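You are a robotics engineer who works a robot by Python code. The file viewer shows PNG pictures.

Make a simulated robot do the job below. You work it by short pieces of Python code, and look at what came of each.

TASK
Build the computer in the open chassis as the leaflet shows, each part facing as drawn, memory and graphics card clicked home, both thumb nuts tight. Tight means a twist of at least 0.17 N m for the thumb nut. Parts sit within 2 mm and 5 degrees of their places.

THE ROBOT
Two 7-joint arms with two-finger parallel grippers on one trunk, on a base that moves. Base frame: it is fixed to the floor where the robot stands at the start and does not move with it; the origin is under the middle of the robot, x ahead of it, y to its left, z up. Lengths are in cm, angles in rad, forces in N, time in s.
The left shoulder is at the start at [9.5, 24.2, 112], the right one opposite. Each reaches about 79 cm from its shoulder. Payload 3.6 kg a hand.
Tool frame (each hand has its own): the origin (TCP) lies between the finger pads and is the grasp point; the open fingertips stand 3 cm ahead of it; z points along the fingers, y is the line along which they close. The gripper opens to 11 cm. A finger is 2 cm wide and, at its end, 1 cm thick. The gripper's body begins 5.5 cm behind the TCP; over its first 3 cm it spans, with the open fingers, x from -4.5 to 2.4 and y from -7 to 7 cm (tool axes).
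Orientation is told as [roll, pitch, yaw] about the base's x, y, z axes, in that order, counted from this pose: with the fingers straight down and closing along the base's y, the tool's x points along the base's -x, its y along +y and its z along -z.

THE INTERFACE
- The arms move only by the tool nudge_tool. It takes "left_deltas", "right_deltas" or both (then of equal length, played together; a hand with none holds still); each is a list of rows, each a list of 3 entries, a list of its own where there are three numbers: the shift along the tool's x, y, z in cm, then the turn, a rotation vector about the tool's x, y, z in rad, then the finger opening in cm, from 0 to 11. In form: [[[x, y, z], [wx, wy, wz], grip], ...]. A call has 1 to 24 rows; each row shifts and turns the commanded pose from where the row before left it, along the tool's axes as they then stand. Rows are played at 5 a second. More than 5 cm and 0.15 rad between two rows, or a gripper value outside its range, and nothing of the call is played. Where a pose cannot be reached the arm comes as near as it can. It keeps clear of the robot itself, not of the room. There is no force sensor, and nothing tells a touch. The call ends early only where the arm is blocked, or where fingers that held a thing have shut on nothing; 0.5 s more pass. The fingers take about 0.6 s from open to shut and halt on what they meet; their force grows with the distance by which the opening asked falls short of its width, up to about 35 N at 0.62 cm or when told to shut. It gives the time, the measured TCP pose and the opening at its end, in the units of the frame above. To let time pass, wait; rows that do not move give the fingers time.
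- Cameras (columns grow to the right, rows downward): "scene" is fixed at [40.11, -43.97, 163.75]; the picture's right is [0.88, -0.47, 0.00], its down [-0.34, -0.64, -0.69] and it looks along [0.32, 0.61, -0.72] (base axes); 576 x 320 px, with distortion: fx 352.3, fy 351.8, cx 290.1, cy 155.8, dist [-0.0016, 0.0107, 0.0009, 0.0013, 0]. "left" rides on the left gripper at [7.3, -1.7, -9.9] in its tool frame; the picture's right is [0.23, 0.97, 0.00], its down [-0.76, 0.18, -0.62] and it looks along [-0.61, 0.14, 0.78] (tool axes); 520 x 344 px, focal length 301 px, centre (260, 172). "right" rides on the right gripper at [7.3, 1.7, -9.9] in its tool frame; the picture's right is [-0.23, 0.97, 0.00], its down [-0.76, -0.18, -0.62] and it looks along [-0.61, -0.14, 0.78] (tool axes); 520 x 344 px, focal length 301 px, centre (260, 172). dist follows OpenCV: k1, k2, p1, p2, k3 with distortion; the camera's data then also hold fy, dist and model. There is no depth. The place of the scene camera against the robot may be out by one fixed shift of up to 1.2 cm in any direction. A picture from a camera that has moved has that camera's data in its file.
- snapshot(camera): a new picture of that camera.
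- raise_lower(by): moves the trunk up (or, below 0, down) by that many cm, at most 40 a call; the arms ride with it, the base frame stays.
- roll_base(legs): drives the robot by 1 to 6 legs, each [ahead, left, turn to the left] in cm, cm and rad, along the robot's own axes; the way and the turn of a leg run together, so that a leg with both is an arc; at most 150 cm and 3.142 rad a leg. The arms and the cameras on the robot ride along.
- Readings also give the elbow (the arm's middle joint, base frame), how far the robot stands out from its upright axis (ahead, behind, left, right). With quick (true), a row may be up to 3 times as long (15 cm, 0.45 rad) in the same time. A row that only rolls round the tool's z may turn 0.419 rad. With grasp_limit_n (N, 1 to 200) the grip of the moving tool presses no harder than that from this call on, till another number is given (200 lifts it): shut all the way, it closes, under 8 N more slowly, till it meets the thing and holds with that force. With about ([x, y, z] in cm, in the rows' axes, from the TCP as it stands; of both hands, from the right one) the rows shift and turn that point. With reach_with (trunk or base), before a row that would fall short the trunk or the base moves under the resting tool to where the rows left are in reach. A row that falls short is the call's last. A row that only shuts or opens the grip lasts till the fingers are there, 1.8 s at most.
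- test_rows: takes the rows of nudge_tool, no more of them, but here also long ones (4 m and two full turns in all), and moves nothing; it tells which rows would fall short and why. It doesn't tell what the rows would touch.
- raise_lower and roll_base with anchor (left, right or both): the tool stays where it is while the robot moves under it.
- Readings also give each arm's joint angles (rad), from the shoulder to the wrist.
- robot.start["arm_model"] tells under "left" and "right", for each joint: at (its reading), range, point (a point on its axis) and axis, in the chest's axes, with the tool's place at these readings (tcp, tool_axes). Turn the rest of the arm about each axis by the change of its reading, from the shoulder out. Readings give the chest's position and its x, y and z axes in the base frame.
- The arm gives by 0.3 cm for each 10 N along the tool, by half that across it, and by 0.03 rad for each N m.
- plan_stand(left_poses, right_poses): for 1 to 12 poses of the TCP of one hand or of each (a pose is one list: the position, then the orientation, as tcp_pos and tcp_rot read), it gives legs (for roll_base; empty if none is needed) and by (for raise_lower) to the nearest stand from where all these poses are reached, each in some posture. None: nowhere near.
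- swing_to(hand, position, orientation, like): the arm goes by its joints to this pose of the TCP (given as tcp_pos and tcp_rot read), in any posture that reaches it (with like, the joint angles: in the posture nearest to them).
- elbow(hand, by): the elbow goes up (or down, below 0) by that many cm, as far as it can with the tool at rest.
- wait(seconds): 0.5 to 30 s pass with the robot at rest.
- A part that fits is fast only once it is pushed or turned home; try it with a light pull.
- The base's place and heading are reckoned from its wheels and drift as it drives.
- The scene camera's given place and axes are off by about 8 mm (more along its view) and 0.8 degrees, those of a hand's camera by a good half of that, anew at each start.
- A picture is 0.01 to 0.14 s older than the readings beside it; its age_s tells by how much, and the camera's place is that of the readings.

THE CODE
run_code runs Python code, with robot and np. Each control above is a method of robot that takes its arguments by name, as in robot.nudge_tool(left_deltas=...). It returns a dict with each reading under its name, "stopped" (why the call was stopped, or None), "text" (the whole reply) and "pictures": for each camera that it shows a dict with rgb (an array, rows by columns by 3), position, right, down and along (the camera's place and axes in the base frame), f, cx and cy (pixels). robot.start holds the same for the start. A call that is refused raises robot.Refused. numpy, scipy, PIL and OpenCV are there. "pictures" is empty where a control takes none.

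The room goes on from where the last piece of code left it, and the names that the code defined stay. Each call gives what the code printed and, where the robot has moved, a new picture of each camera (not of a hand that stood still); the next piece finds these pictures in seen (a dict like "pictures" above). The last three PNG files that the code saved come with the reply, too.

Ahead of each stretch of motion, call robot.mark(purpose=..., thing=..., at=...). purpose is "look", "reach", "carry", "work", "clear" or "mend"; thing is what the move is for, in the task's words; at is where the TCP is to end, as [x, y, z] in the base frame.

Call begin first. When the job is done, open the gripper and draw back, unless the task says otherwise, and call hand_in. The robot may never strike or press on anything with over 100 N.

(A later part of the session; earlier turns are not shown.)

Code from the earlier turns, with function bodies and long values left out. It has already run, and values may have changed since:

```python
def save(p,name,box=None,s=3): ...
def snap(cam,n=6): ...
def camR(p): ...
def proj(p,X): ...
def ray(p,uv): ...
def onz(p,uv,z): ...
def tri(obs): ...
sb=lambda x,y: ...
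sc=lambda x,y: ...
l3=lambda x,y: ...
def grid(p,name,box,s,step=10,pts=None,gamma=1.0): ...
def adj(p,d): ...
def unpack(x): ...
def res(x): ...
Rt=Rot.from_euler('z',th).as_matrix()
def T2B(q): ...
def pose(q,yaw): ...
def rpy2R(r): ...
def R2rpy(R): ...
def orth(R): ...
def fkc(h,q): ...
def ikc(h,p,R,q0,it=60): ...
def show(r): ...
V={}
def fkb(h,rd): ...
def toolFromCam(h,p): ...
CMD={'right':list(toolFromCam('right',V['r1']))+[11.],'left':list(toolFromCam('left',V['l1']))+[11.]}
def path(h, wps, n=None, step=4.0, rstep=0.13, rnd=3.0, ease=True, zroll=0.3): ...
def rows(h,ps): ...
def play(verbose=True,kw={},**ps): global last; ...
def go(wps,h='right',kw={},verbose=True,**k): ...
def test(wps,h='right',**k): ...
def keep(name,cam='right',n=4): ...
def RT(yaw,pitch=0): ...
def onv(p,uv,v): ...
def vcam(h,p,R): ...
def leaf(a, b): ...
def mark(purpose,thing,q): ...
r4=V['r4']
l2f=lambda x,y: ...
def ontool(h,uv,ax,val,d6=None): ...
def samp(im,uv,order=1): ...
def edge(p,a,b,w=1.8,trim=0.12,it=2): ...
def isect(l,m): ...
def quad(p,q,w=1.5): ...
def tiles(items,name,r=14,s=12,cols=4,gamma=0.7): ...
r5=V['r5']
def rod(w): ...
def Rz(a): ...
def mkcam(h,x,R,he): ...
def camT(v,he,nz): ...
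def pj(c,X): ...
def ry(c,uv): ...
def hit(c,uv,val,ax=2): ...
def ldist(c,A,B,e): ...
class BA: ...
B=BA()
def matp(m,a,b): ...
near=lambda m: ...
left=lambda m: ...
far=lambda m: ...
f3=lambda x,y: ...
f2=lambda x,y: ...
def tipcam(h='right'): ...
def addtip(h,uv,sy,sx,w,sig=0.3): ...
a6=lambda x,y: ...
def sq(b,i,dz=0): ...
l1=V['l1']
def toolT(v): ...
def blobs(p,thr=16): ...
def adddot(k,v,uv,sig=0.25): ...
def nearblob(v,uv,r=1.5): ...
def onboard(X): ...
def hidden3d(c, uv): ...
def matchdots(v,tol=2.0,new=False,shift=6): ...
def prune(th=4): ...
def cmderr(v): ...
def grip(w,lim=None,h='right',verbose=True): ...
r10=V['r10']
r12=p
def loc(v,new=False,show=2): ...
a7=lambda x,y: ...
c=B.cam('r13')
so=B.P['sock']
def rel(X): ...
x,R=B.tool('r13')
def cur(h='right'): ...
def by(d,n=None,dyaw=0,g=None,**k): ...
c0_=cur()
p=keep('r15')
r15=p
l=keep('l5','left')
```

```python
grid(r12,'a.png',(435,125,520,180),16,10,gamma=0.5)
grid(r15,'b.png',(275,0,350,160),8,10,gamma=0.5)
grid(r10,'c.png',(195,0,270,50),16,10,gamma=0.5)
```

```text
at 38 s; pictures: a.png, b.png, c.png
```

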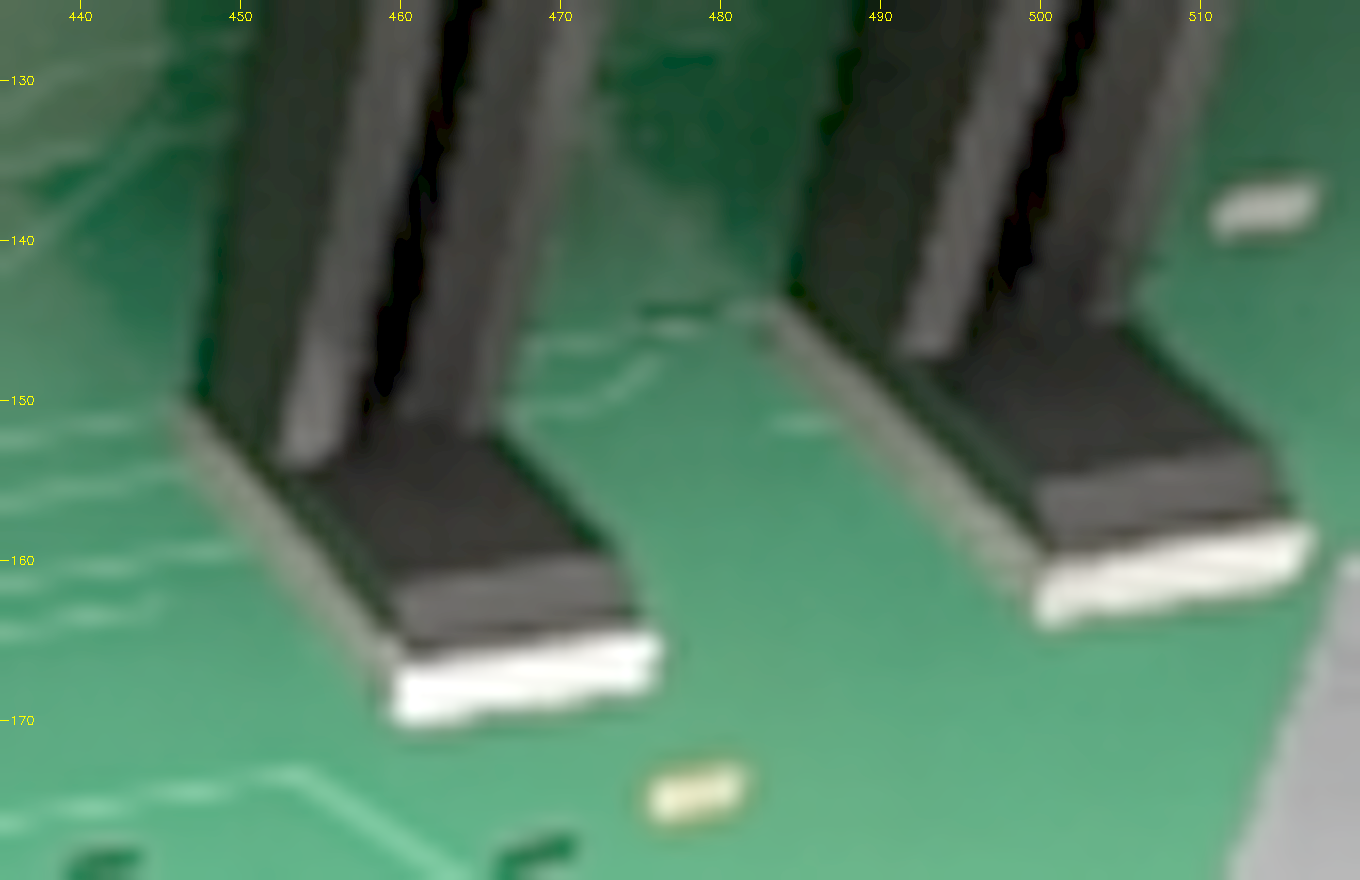

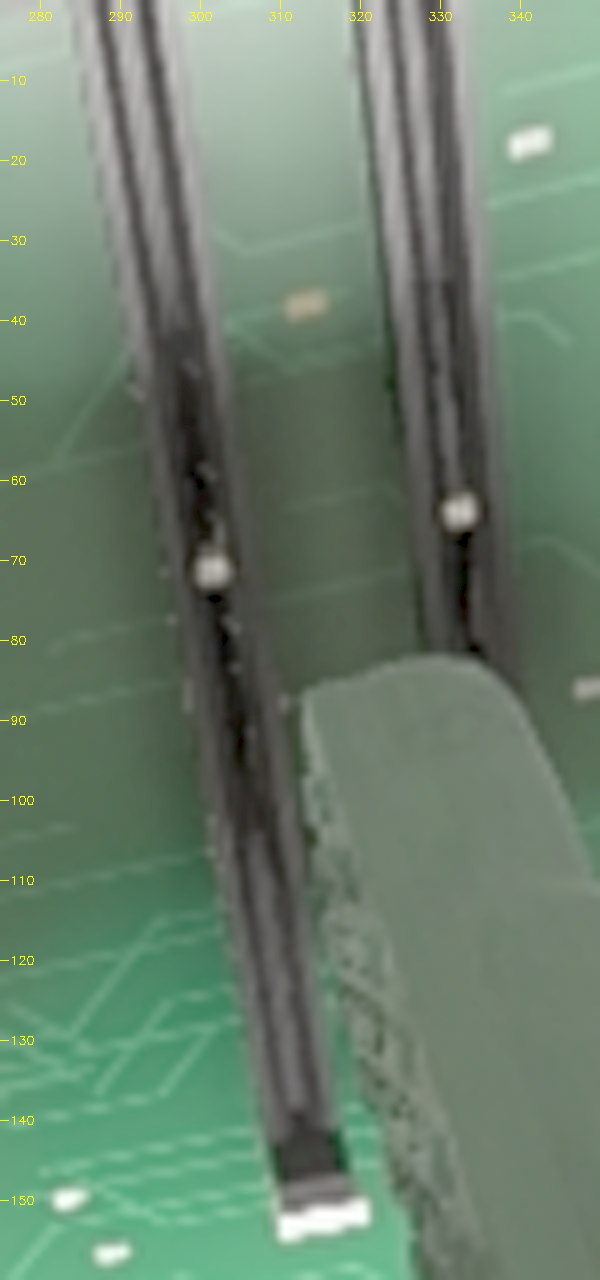

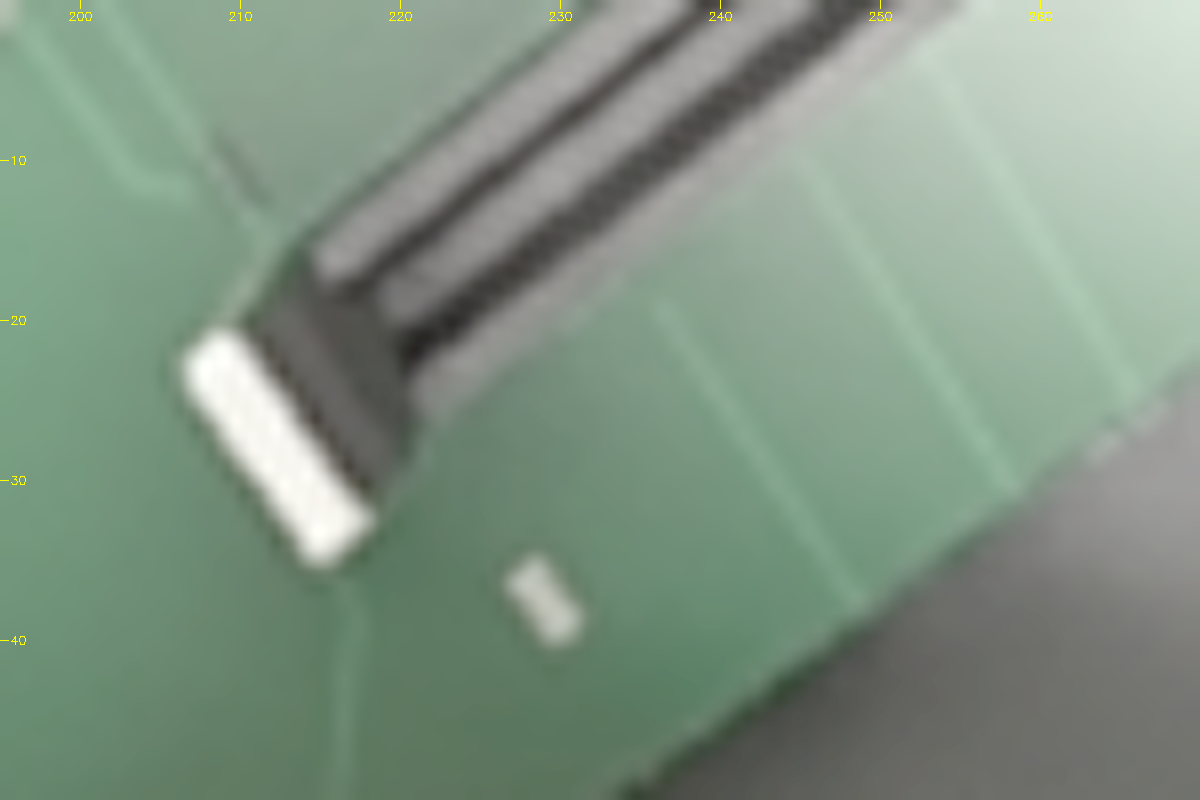

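```python
def CH(so,zb,X): return np.array([so[0],so[1],zb[0]])+np.asarray(X,float)@Rz(so[3]).T
def ch(X): return CH(B.P['sock'],B.P['zb'],X)
def unch(X): so=B.P['sock']; return (np.asarray(X)-[so[0],so[1],B.P['zb'][0]])@Rz(so[3])
def cpt(key,v,par,f,uv,sig=0.35): B.fpt(key,v,['sock','zb',par],lambda so,zb,m:CH(so,zb,f(m)),uv,sig)
def cln(key,v,par,f,e,sig=0.3): B.ln(key,v,['sock','zb',par],lambda so,zb,m:CH(so,zb,f(m)),e,sig)
B.con('studs',['sock','studL','studR'],lambda so,a,b:np.r_[(a+b)[:2]/2-so[:2],(Rz(-so[3])@(a-b))[0],a[2]-b[2]]/0.01)
matchdots('r10',new=True)
# slot: u0,vA,vB,L,W,h,H,keyu,keyz,whiteu,whitez
B.par('slot',[-7,-10.6,-12.6,13.5,.8,.8,1.7,-.5,.5,-7.4,1.9],1.0)
a=lambda x,y:(435+x/16,125+y/16); cc=lambda x,y:(195+x/16,y/16); b8=lambda x,y:(275+x/8,y/8); l14=lambda x,y:(x/14,y/14); l11=lambda x,y:(185+x/11,120+y/11)
for k,o in ((1,dict(w=[a(280,470),a(497,430)],t=[a(386,585),a(612,548)],wh=a(527,677))),(2,dict(w=[a(893,360),a(1128,320)],t=[a(1030,483),a(1266,441)],wh=a(1172,575)))):
    for j,sg in enumerate((1,-1)):
        cpt('slw%d%d'%(k,j),'r12','slot',lambda m,k=k,sg=sg:[m[0],m[k]+sg*m[4]/2,m[5]],o['w'][j],.5)
        cpt('slt%d%d'%(k,j),'r12','slot',lambda m,k=k,sg=sg:[m[0],m[k]+sg*m[4]/2,m[6]],o['t'][j],.5)
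    cpt('slwh%d'%k,'r12','slot',lambda m,k=k:[m[9],m[k],m[10]],o['wh'])
for v,k,uv in [('r10',2,cc(277,447)),('r15',1,b8(323,1218)),('r11',2,l3(1143,370)),('l2',2,l11(109,496))]: cpt('slwh%d'%k,v,'slot',lambda m,k=k:[m[9],m[k],m[10]],uv)
cpt('slw20','r10','slot',lambda m:[m[0],m[2]+m[4]/2,m[5]],cc(308,247),.5);cpt('slw21','r10','slot',lambda m:[m[0],m[2]-m[4]/2,m[5]],cc(430,428),.5)
for v,k,uv in [('r15',1,b8(213,571)),('r15',2,b8(458,511)),('r11',1,l3(1076,88)),('r11',2,l3(1178,81)),('r12',1,l3(1438,159)),('r1',1,(435.8,46)),('r1',2,(414.4,46.9))]: cpt('key%d'%k,v,'slot',lambda m,k=k:[m[7],m[k],m[8]],uv)
cpt('slf1','l1','slot',lambda m:[m[0]+m[3],m[1]+m[4]/2-.1,m[5]],l14(440,660),.5);cpt('slf2','l1','slot',lambda m:[m[0]+m[3],m[2]+m[4]/2-.1,m[5]],l14(168,550),.5)
cpt('slf3','l1','slot',lambda m:[m[0]+m[3],m[1]-m[4]/2+.1,m[5]],l14(368,626),.5)
cpt('slft1','l1','slot',lambda m:[m[0]+m[3]+.2,m[1],m[6]],l14(333,686),.6);cpt('slft1','l2','slot',lambda m:[m[0]+m[3]+.2,m[1],m[6]],l11(935,738),.6);cpt('slft2','l2','slot',lambda m:[m[0]+m[3]+.2,m[2],m[6]],l11(856,769),.6)
B.solve();print(prune());B.pr('slot','sock','zb','heright')
grid(r4,'a.png',(170,75,340,190),9,10,gamma=0.5)
```

```text
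r10 blobs 6 matched 2 shift [ 0.023 -0.091]
it 7 n 452 m 1066 chi2 236.9 [('d13@r15', 4.0), ('d30@r11', 3.6), ('d55@l2', 3.5), ('d39@r14', 2.4), ('d39@r13', 2.3), ('blkf2@r6', 2.2)]
['d13@r15']
slot [ -6.684 -10.996 -13.196  13.43    0.802   0.75    1.564  -0.588   0.579  -6.994   1.84 ] +- [0.029 0.018 0.021 0.047 0.017 0.026 0.024 0.019 0.026 0.03  0.023]
sock [77.24  40.584 83.92   0.012  3.243  3.24 ] +- [0.022 0.021 0.057 0.002 0.016 0.016]
zb [83.524] +- [0.053]
heright [-0.8302 -0.2843  0.623   0.0012 -0.002  -0.0021 -0.0012] +- [0.027 0.017 0.055 0.001 0.001 0.001 0.001]
at 38 s; pictures: a.png
```

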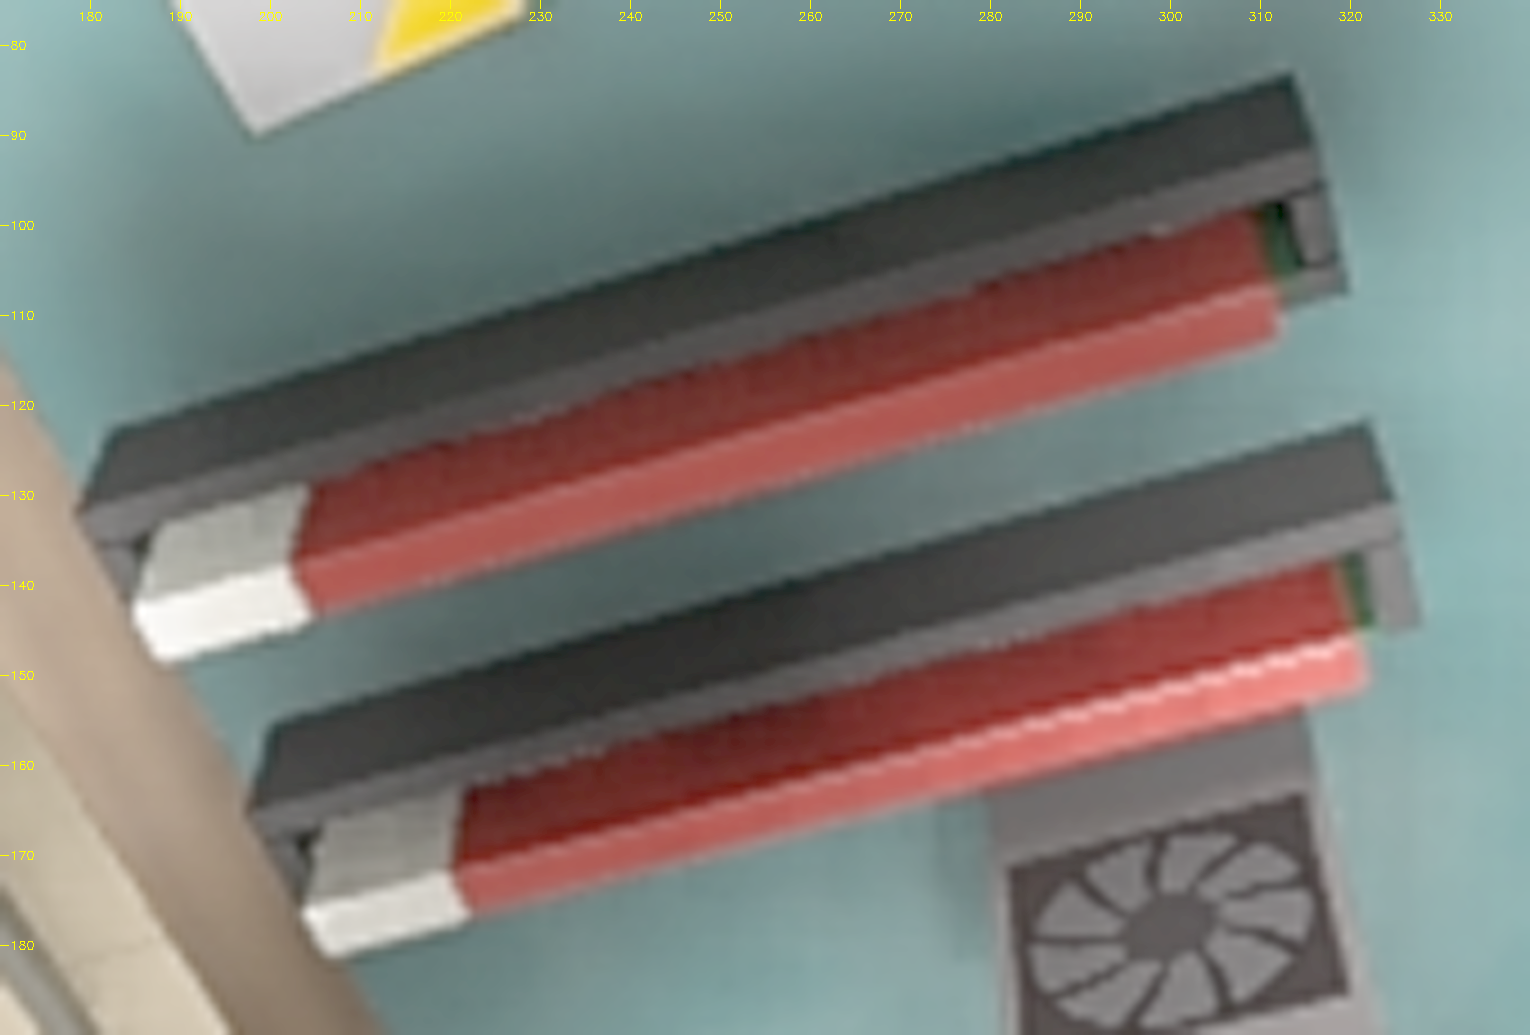

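```python
a9=lambda x,y:(170+x/9,75+y/9)
# ram: centre of top (3), yaw ; ramd: length,width,white length
B.par('ramd',[12.8,.7,1.8],1.);B.par('ram1',[67.2,-16.2,86.6,0],3.);B.par('ram2',[67.2,-20.6,86.6,0],3.)
def rp(r,d,su,sv,wh=0): return r[:3]+Rz(r[3])@np.array([su*d[0]/2+wh*d[2],sv*d[1]/2,0])
def rampt(n,v,su,sv,wh,uv,sig=.4): B.fpt('%s_%d%d%d'%(n,su,sv,wh),v,[n,'ramd'],lambda r,d:rp(r,d,su,sv,wh),uv,sig)
for n,o in (('ram1',[(131,606),(162,665),(1268,283),(1283,337),(290,564),(312,620)]),('ram2',[(302,910),(330,960),(1353,633),(1368,685),(451,873),(472,917)])):
    for s,uv in zip([(-1,1,0),(-1,-1,0),(1,1,0),(1,-1,0),(-1,1,1),(-1,-1,1)],o): rampt(n,'r4',*s,a9(*uv))
for s,uv in zip([(-1,1,0),(-1,-1,0),(-1,1,1),(-1,-1,1)],[(1310,394),(1347,390),(1331,309),(1368,305)]): rampt('ram2','r5',*s,l3(*uv))
B.con('ramz',['ram1','ram2'],lambda a,b:(a[2]-b[2])/.02)
B.solve();B.pr('ram1','ram2','ramd')
q=B.P['ram1']
mark('reach','memory stick 1',(q[0],q[1],q[2]+1.3))
w=[(T2B((69,-9,97)),RT(-180),3.2),(T2B((q[0],q[1],94.5)),RT(-180),3.0)]
test(w)
r=go(w); p=keep('r16'); r16=p; grid(p,'a.png',(130,0,450,230),5,20,gamma=0.7,pts=pj(B.cam('r16'),[rp(B.P[n],B.P['ramd'],-1,sv,wh) for n in('ram1','ram2') for sv in(1,-1) for wh in(0,1)]))
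```

```text
it 7 n 463 m 1108 chi2 232.2 [('d30@r11', 3.6), ('d55@l2', 3.5), ('d39@r14', 2.5), ('d39@r13', 2.3), ('blkf2@r6', 2.2), ('d39@r15', 1.8)]
ram1 [ 67.093 -16.127  86.418   0.   ] +- [0.054 0.092 0.166 0.004]
ram2 [ 67.086 -20.61   86.419   0.004] +- [0.061 0.116 0.164 0.004]
ramd [12.679  0.708  1.873] +- [0.093 0.019 0.025]
14 rows every row is in reach
right t 41.4 cmdT [ 67.093 -16.127  94.5  ] e [-0.033 -0.156  0.03 ] [0.002 0.    0.001] ecam [0. 0. 0.] [0. 0. 0.] w 3.06 q [1.611, 1.874, -1.365, 2.168, -2.121, 1.911, -0.113] elb [ 40.528 -27.557 113.57 ] chz 112.01
at 41 s; pictures: scene, right, a.png
```

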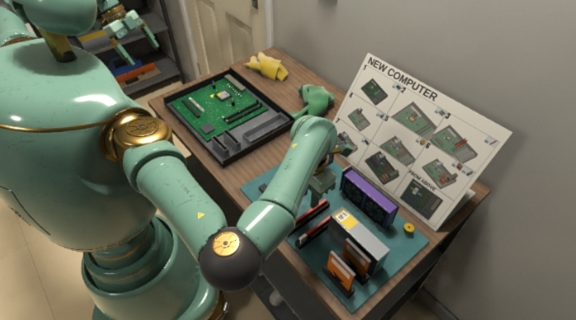

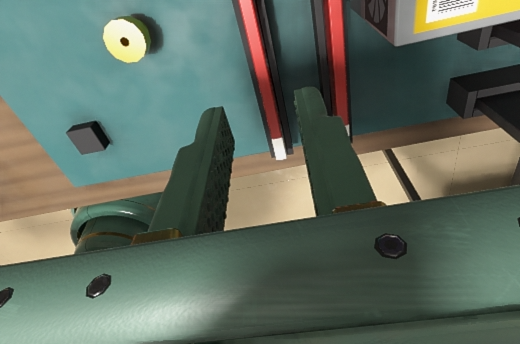

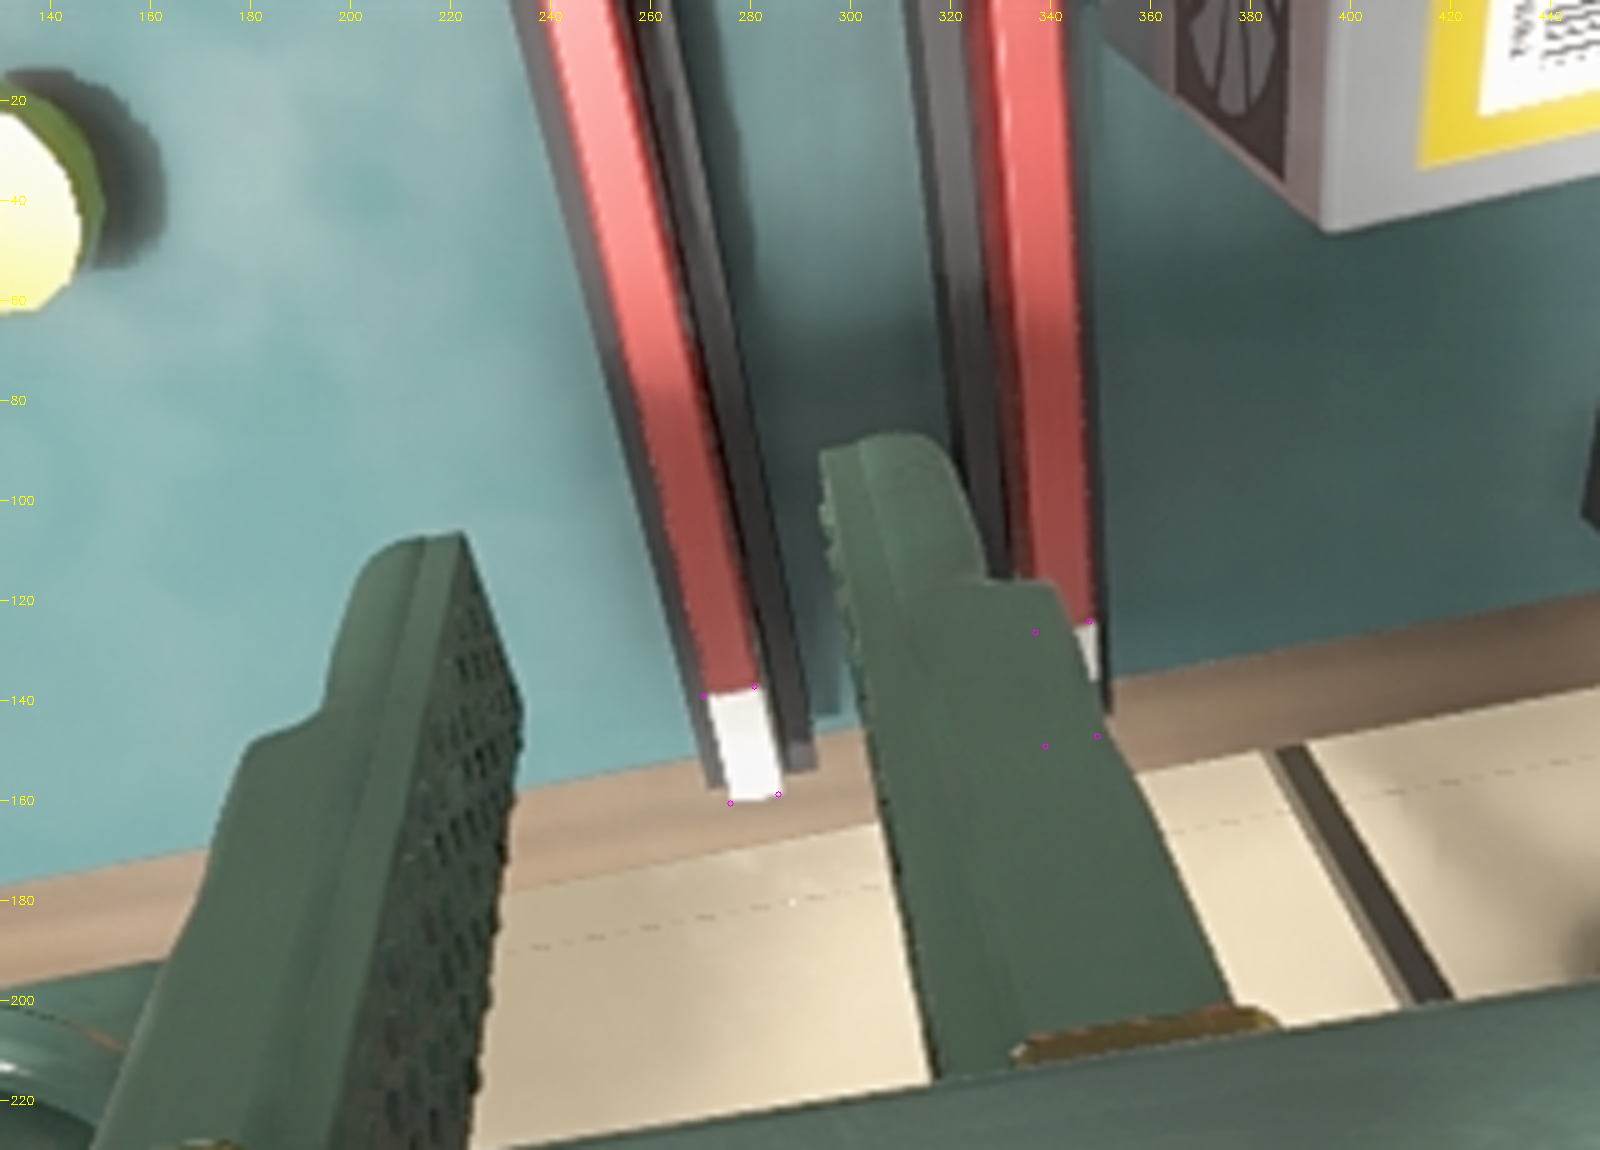

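```python
a5=lambda x,y:(130+x/5,y/5)
for s,uv in zip([(-1,1,0),(-1,-1,0),(-1,1,1),(-1,-1,1)],[(732,803),(784,796),(707,696),(759,687)]): rampt('ram1','r16',*s,a5(*uv))
def ramln(n,v,sv,e): B.ln('%s_l%d'%(n,sv),v,[n,'ramd'],lambda r,d:(rp(r,d,-1,sv),rp(r,d,.5,sv)),e,.4)
ramln('ram1','r16',1,edge(r16,a5(545,0),a5(705,690)));ramln('ram1','r16',-1,edge(r16,a5(620,0),a5(758,680)));ramln('ram2','r16',-1,edge(r16,a5(1070,0),a5(1094,615)))
ramln('ram2','r5',-1,edge(r5,l3(1449,0),l3(1369,300)))
B.pt('nut1','r16',(124.5,41.5),.5)
g=quad(r16,pj(B.cam('r16'),[sq(B.P['blk'],i) for i in range(4)]),1.5)
for i in range(4): B.fpt('blk%d'%i,'r16',['blk'],lambda b,i=i:sq(b,i),g[i],.4)
B.solve();B.pr('ram1','ram2','ramd');print(cmderr('r16'))
q=B.P['ram1']; e,er=cmderr('r16')
r=go([(T2B((q[0]-e[0]*.5,q[1]-0.05-e[1]*.5,q[2]+1.3)),RT(-180+np.degrees(q[3])),2.6)],step=2.2); p=keep('r17',n=2)
print(samp(p['flt'],pj(B.cam('r17'),[q[:3]+[-5.4,0,0],q[:3]+[3,0,0]])))
grid(p,'a.png',(130,0,450,230),4,20,gamma=0.7,pts=pj(B.cam('r17'),[rp(B.P[n],B.P['ramd'],-1,sv,wh) for n in('ram1',) for sv in(1,-1) for wh in(0,1)]))
```

```text
it 7 n 469 m 1140 chi2 256.0 [('d30@r11', 3.6), ('d55@l2', 3.5), ('ram1_l1@r16', 3.0), ('d39@r14', 2.5), ('d39@r13', 2.3), ('blkf2@r6', 2.2)]
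ram1 [ 67.065 -16.172  86.349  -0.003] +- [0.034 0.032 0.077 0.002]
ram2 [ 67.055 -20.66   86.351   0.003] +- [0.037 0.044 0.078 0.003]
ramd [12.72   0.696  1.88 ] +- [0.044 0.013 0.018]
(array([ 0.02 , -0.094,  0.126]), array([0.003, 0.   , 0.001]))
right t 42.7 cmdT [ 67.055 -16.175  87.649] e [ 0.056 -0.057  0.151] [0.003 0.003 0.001] ecam [0. 0. 0.] [0. 0. 0.] w 2.72 q [1.614, 1.848, -1.611, 2.154, -2.138, 1.648, 0.021] elb [ 40.903 -27.92  112.77 ] chz 112.11
[[ 55.061  61.569  54.133]
 [249.619 114.077 108.727]]
at 43 s; pictures: scene, right, a.png
```

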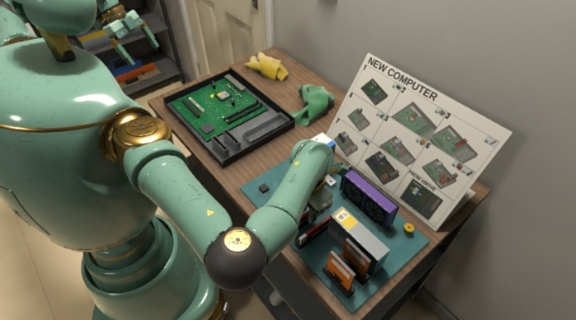

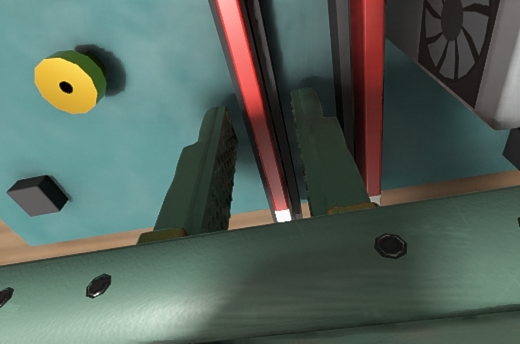

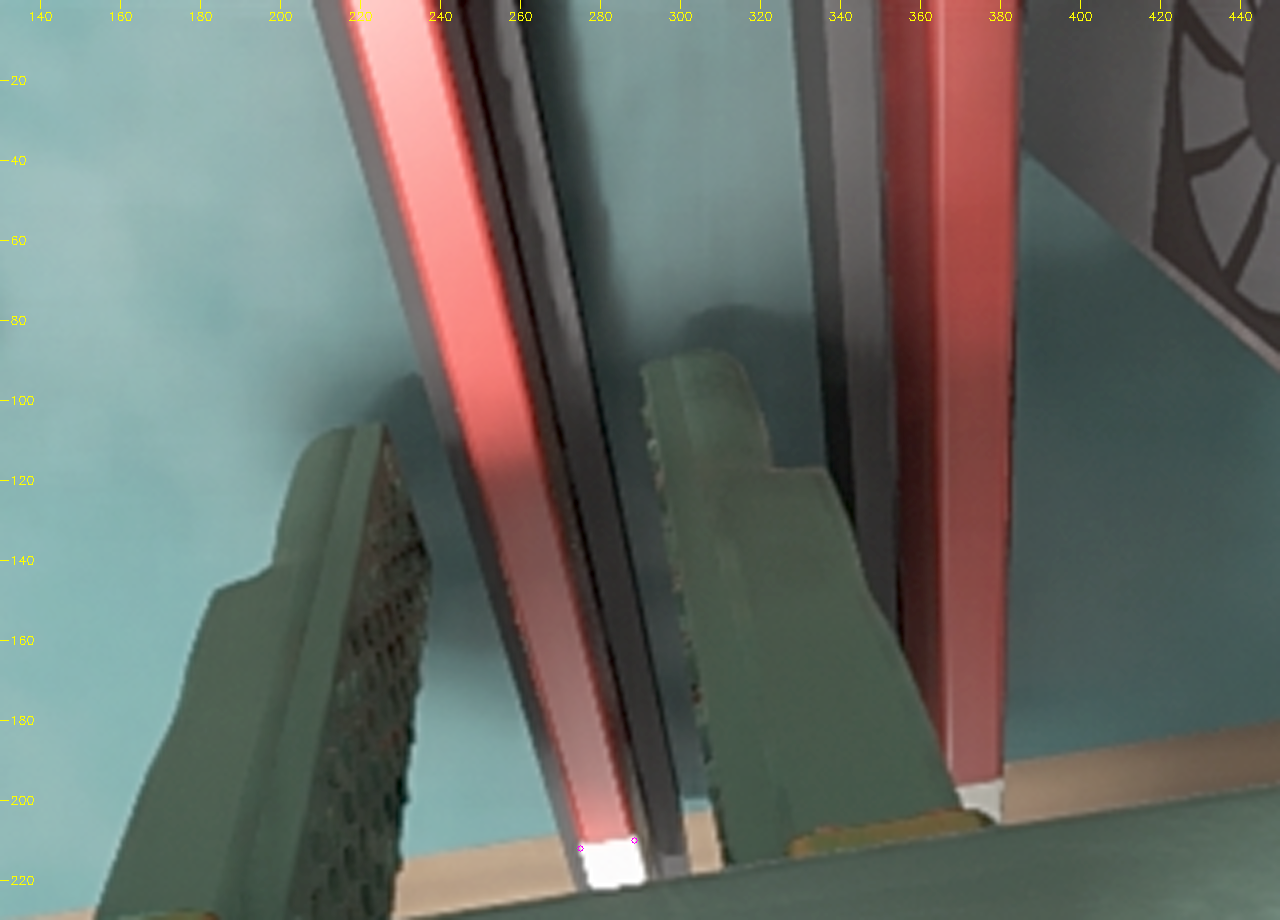

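```python
r17=V['r17']; a4=lambda x,y:(130+x/4,y/4)
rampt('ram1','r17',-1,1,1,a4(580,846));rampt('ram1','r17',-1,-1,1,a4(636,836));rampt('ram2','r17',-1,1,1,a4(950,787));rampt('ram2','r17',-1,-1,1,a4(1003,778))
ramln('ram1','r17',1,edge(r17,a4(343,0),a4(578,838)));ramln('ram1','r17',-1,edge(r17,a4(438,0),a4(634,830)));ramln('ram2','r17',-1,edge(r17,a4(1021,0),a4(1003,770)))
B.pt('nut1','r17',(66,87.5),.5)
g=quad(r17,pj(B.cam('r17'),[sq(B.P['blk'],i) for i in range(4)]),2)
for i in range(4): B.fpt('blk%d'%i,'r17',['blk'],lambda b,i=i:sq(b,i),g[i],.4)
B.solve();B.pr('ram1','ram2','ramd');print(cmderr('r17'))
x,R=B.tool('r17'); inh=R.T@(B.P['ram1'][:3]-x); print('in hand',inh)
r=grip(0,200); p=keep('r18',n=2); grid(p,'a.png',(130,0,450,230),4,20,gamma=0.7)
sA=ch([0.02,-11.0,0]); print(sA)
mark('carry','memory stick 1',(sA[0],sA[1],88.9))
c0_=cur(); CYd=np.degrees(B.P['sock'][3])
w=[(T2B(c0_+[0,0,5]),None),(T2B((68.5,0,96)),None),(T2B((sA[0]-1,sA[1]-3,96)),RT(-180+CYd)),(T2B((sA[0],sA[1],91.2)),RT(-180+CYd))]
if 0.3<r['right_gripper_width']<0.8:
    r=go(w,rnd=2); p=keep('r19'); loc('r19'); grid(p,'b.png',(130,0,450,230),4,20,gamma=0.6)
    l=keep('l6','left'); grid(l,'c.png',(180,135,290,220),12,10,gamma=0.6)
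```

```text
it 2 n 475 m 1170 chi2 287.8 [('ram1_l-1@r17', 3.8), ('d30@r11', 3.6), ('d55@l2', 3.5), ('ram2_-111@r17', 2.9), ('d39@r14', 2.5), ('d39@r13', 2.3)]
ram1 [ 67.058 -16.183  86.319  -0.004] +- [0.031 0.026 0.066 0.002]
ram2 [ 67.052 -20.679  86.315   0.003] +- [0.034 0.035 0.068 0.002]
ramd [12.735  0.681  1.883] +- [0.038 0.009 0.017]
(array([ 0.036, -0.039,  0.087]), array([0.003, 0.003, 0.003]))
in hand [-0.028 -0.027  1.418]
right t 43.3 cmdT [ 67.055 -16.175  87.649] e [ 0.079 -0.041  0.131] [ 0.003  0.003 -0.001] ecam [0. 0. 0.] [0. 0. 0.] w 1.73 q [1.614, 1.847, -1.611, 2.154, -2.138, 1.646, 0.023] elb [ 41.336 -27.599 112.49 ] chz 112.11
[77.387 29.586 83.526]
at 43 s; pictures: scene, right, a.png
```

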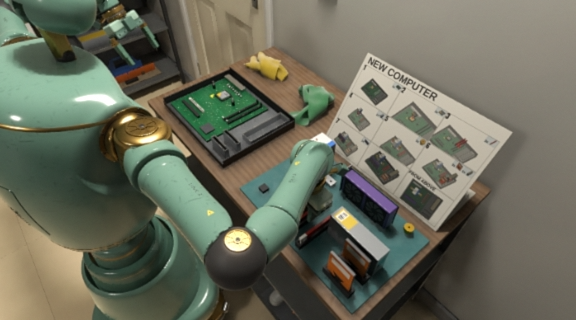

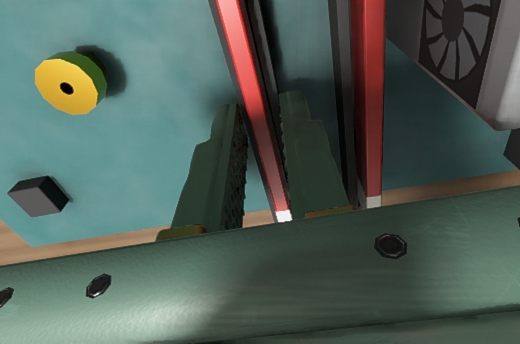

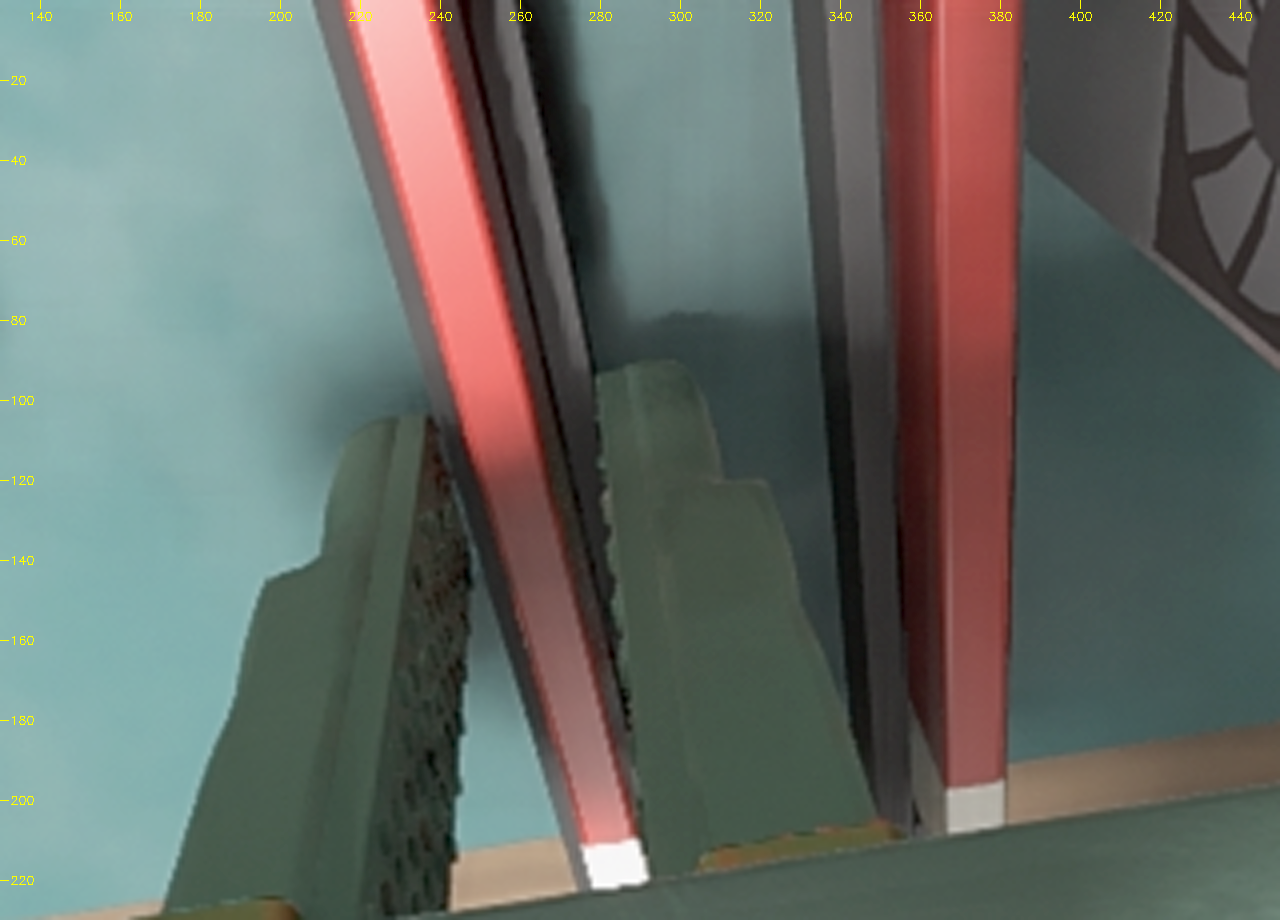

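```python
c=B.cam('r4');zm=B.P['mat'][2]
for f,t in [((112,430),(78,512)),((1293,72),(1316,150)),((272,723),(247,803)),((1370,421),(1396,501))]:
    F=hit(c,a9(*f),zm); print(F,hit(c,a9(*t),F[1],1))
c=B.cam('r17')
for z in (84.4,84.8): print(hit(c,a4(312,0),z),hit(c,a4(519,0),z),hit(c,a4(580,890),z),hit(c,a4(690,872),z))
```

```text
[ 59.922 -15.305  82.751] [ 59.915 -15.305  84.636]
[ 74.277 -15.353  82.751] [ 74.236 -15.353  84.776]
[ 59.89  -19.822  82.751] [ 59.839 -19.822  84.447]
[ 74.255 -19.888  82.751] [ 74.256 -19.888  84.599]
[ 72.102 -15.27   84.4  ] [ 71.669 -17.132  84.4  ] [ 59.62  -15.288  84.4  ] [ 59.647 -17.011  84.4  ]
[ 72.149 -15.345  84.8  ] [ 71.73  -17.148  84.8  ] [ 60.062 -15.363  84.8  ] [ 60.088 -17.031  84.8  ]
at 43 s; pictures: none, as the robot has not moved
```

```python
mark('mend','memory stick 1',cur()+[0,0,0.38])
r=play(right=[(CMD['right'][0],CMD['right'][1],2.3),(T2B(cur()+[-0.02,0,0.38]),CMD['right'][1],2.3)])
r=grip(0,200); p=keep('r18',n=2); grid(p,'a.png',(130,0,450,230),4,20,gamma=0.7)
c0_=cur()
w=[(T2B(c0_+[0,0,5]),None),(T2B((68.5,0,96)),None),(T2B((sA[0]-1,sA[1]-3,96)),RT(-180+CYd)),(T2B((sA[0],sA[1],91.6)),RT(-180+CYd))]
if 0.3<r['right_gripper_width']<0.8:
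    mark('carry','memory stick 1',(sA[0],sA[1],89.1))
    r=go(w,rnd=2); p=keep('r19'); loc('r19'); grid(p,'b.png',(130,0,450,230),4,20,gamma=0.6)
    l=keep('l6','left'); grid(l,'c.png',(180,135,290,220),12,10,gamma=0.6)
```

```text
right t 44.2 cmdT [ 67.035 -16.175  88.029] e [ 0.034 -0.161  0.081] [ 0.003  0.003 -0.001] ecam [0. 0. 0.] [0. 0. 0.] w 2.33 q [1.614, 1.85, -1.599, 2.152, -2.136, 1.658, 0.014] elb [ 40.979 -27.649 112.61 ] chz 112.11
right t 44.8 cmdT [ 67.035 -16.175  88.029] e [ 0.062 -0.125  0.131] [ 0.003  0.003 -0.001] ecam [0. 0. 0.] [0. 0. 0.] w 0.56 q [1.614, 1.848, -1.597, 2.152, -2.135, 1.662, 0.014] elb [ 40.979 -27.649 112.61 ] chz 112.11
right t 48.6 cmdT [77.387 29.586 91.6  ] e [ 0.29  -0.077  0.09 ] [-0.     0.003  0.002] ecam [0. 0. 0.] [0. 0. 0.] w 0.56 q [1.681, 0.374, -1.468, 1.639, -2.328, 2.012, 0.78] elb [ 71.837   1.369 108.59 ] chz 112.06
r19 blobs 37 matched 28 shift [ 0.929 -0.693]
it 3 n 481 m 1232 chi2 319.6 [('ram1_l-1@r17', 3.8), ('d30@r11', 3.8)]
r19 tool [77.579 29.521 91.604] rpy deg [   0.004   -0.107 -179.189] err [ 0.192 -0.065  0.004] [-0.     0.002  0.003]
at 49 s; pictures: scene, right, a.png, b.png, c.png
```

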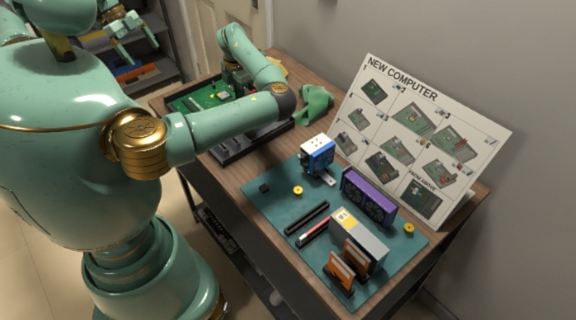

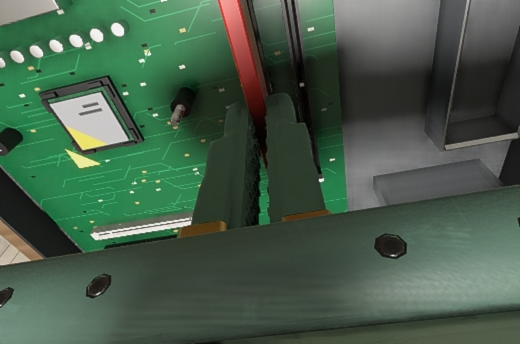

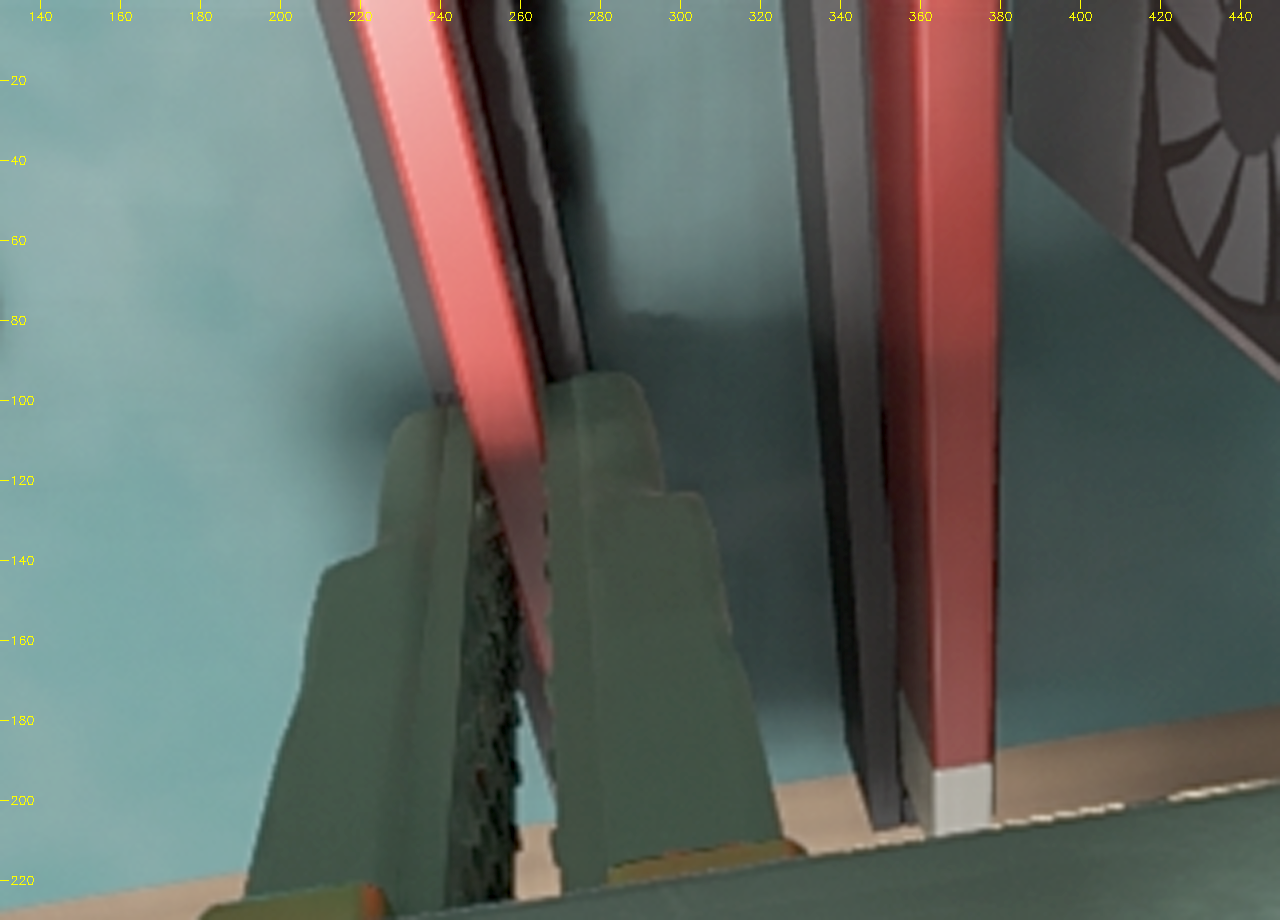

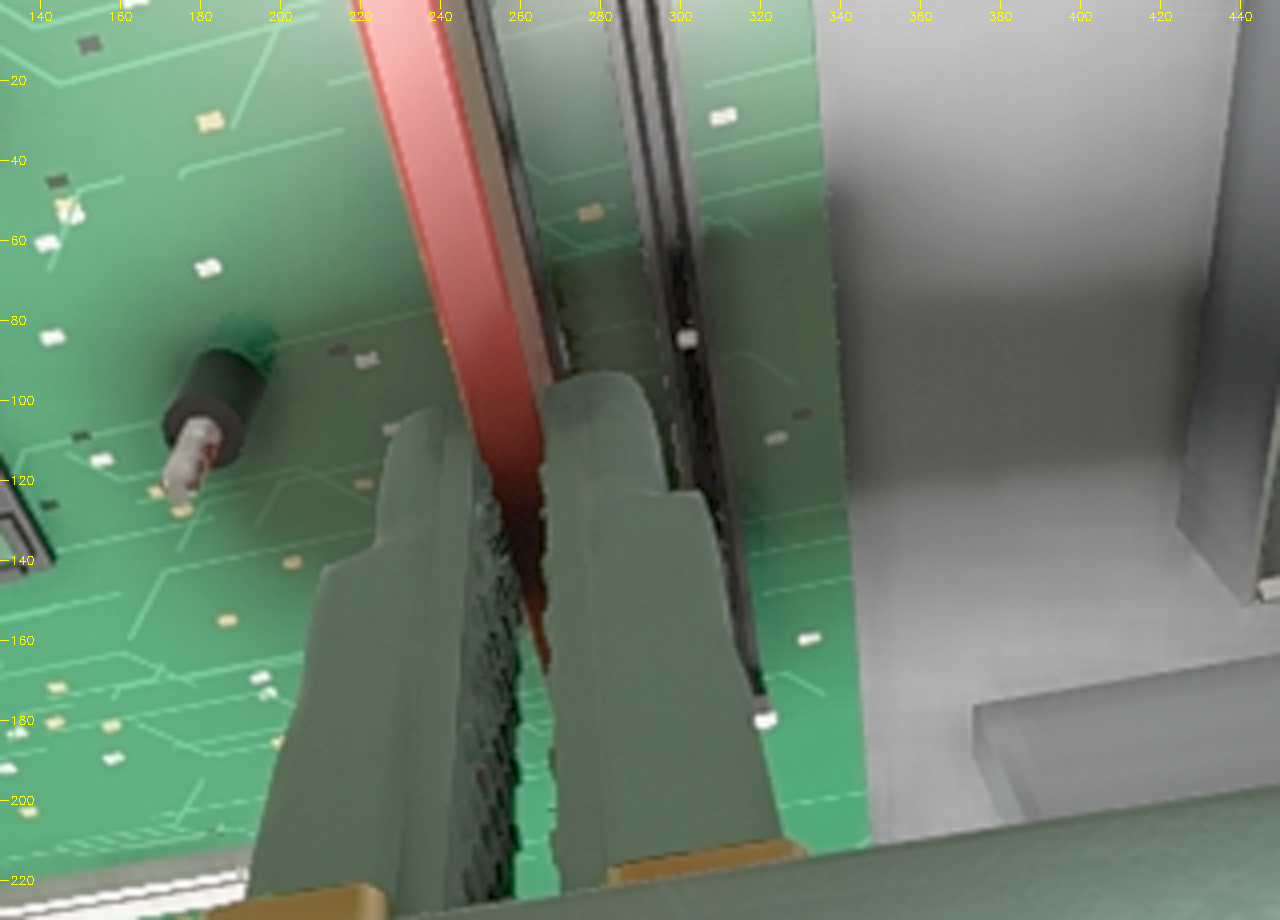

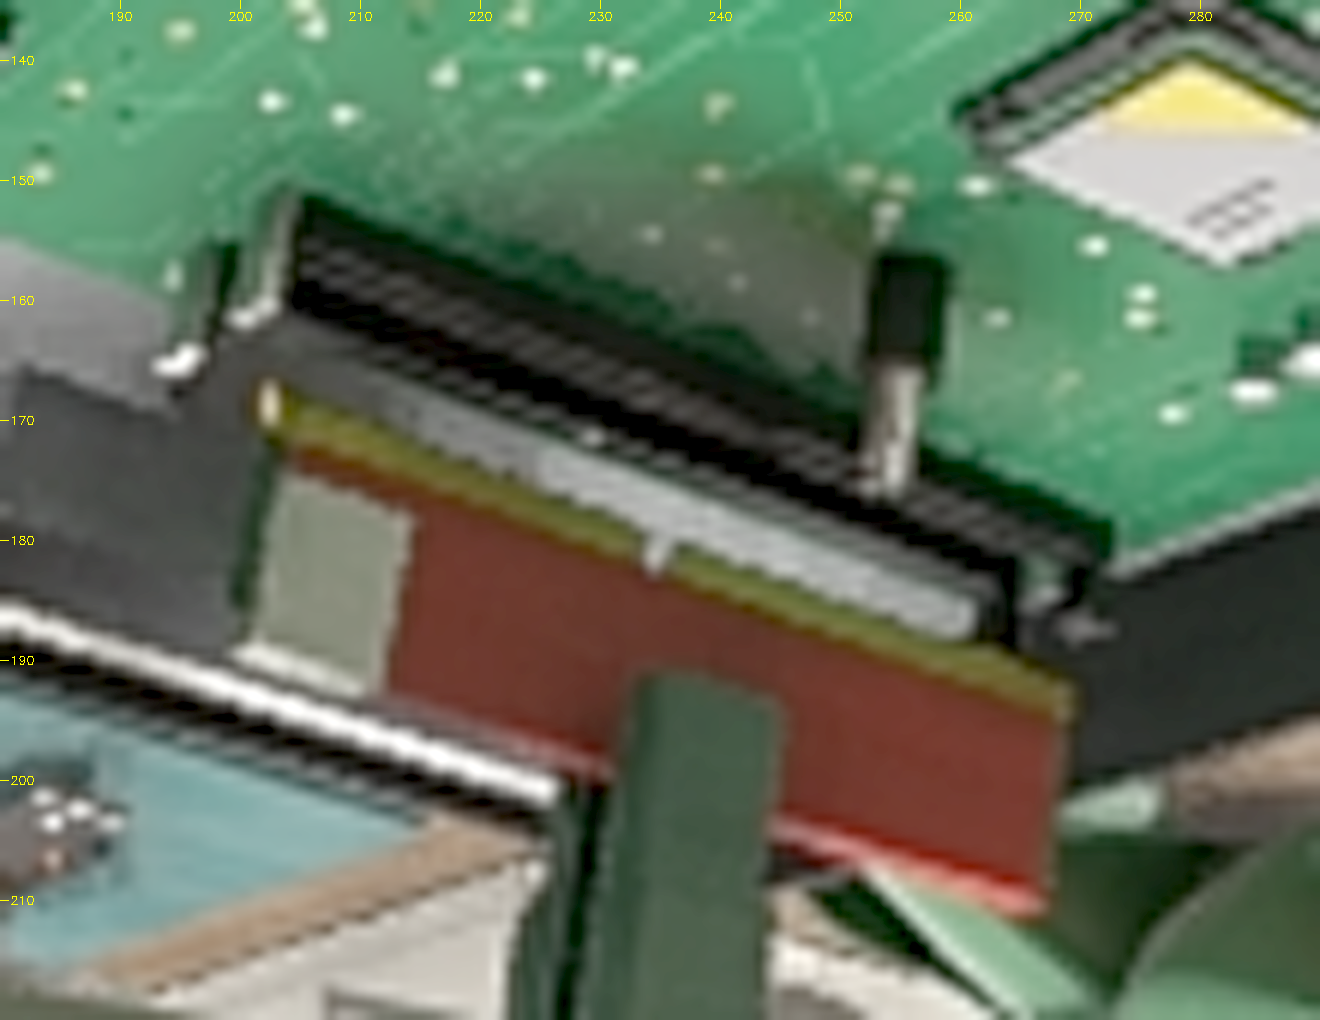

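```python
loc('l6'); c=B.cam('l6'); x,R=B.tool('r19')
def hitpl(c,uv,p0,n): d=ry(c,uv); return c[0]+d*((p0-c[0])@n)/(d@n)
a12=lambda x,y:(180+x/12,135+y/12)
for n,uv,y in [('bottom near',(270,380),0),('notch',(660,540),-.05),('bottom far',(1078,685),-.08),('top far',(1043,905),-.35),('white top',(384,684),-.35)]:
    X=hitpl(c,a12(*uv),x+R@[0,y,0],R[:,1]); print(n,'tool',R.T@(X-x),'chassis',unch(X))
print('tool in chassis',unch(x))
# in-hand from the grasp picture
r18=V['r18']
rampt('ram2','r18',-1,1,1,a4(932,769));rampt('ram2','r18',-1,-1,1,a4(992,760));ramln('ram2','r18',-1,edge(r18,a4(1002,0),a4(992,755)))
g=quad(r18,pj(B.cam('r18'),[sq(B.P['blk'],i) for i in range(4)]),2)
for i in range(4): B.fpt('blk%d'%i,'r18',['blk'],lambda b,i=i:sq(b,i),g[i],.4)
B.solve(show=2); x,R=B.tool('r18'); print('in hand',R.T@(B.P['ram1'][:3]-x))
tc=tipcam();r19=V['r19']
for p in (r18,r19):
  for e in (edge(p,a4(358,0),a4(462,400)),edge(p,a4(440,0),a4(535,400))): print([hit(tc,q,1.8) for q in e])
print([hit(tc,q,4.6) for q in edge(r19,a4(466,0),a4(552,370))])
```

```text
l6 blobs 53 matched 51 shift [-0.769  1.112]
it 3 n 487 m 1340 chi2 396.8 [('d50@l6', 5.0), ('d30@r11', 3.8)]
it 3 n 487 m 1338 chi2 367.7 [('d30@r11', 3.8), ('ram1_l-1@r17', 3.8)]
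l6 tool [59.955 61.033 99.864] rpy deg [  0.235 -27.741 -64.164] err [-0.045  0.033 -0.136] [ 0.006 -0.001 -0.001]
bottom near tool [-6.744  0.     5.472] chassis [ -6.553 -11.067   2.59 ]
notch tool [-0.664 -0.05   5.23 ] chassis [ -0.473 -11.001   2.821]
bottom far tool [ 6.731 -0.08   5.357] chassis [  6.922 -10.952   2.681]
top far tool [ 6.304 -0.35   1.764] chassis [  6.501 -10.683   6.274]
white top tool [-4.52  -0.35   1.822] chassis [ -4.324 -10.711   6.237]
tool in chassis [  0.201 -11.049   8.05 ]
it 6 n 493 m 1358 chi2 376.2 [('ram1_l-1@r17', 3.9), ('d30@r11', 3.8)]
in hand [-0.081 -0.055  1.776]
[array([ 5.113, -0.271,  1.8  ]), array([ 1.54 , -0.387,  1.8  ])]
[array([4.963, 0.26 , 1.8  ]), array([1.377, 0.362, 1.8  ])]
[array([ 5.113, -0.253,  1.8  ]), array([ 1.539, -0.413,  1.8  ])]
[array([4.964, 0.256, 1.8  ]), array([1.376, 0.31 , 1.8  ])]
[array([4.521, 0.338, 4.6  ]), array([0.434, 0.348, 4.6  ])]
at 49 s; pictures: none, as the robot has not moved
```

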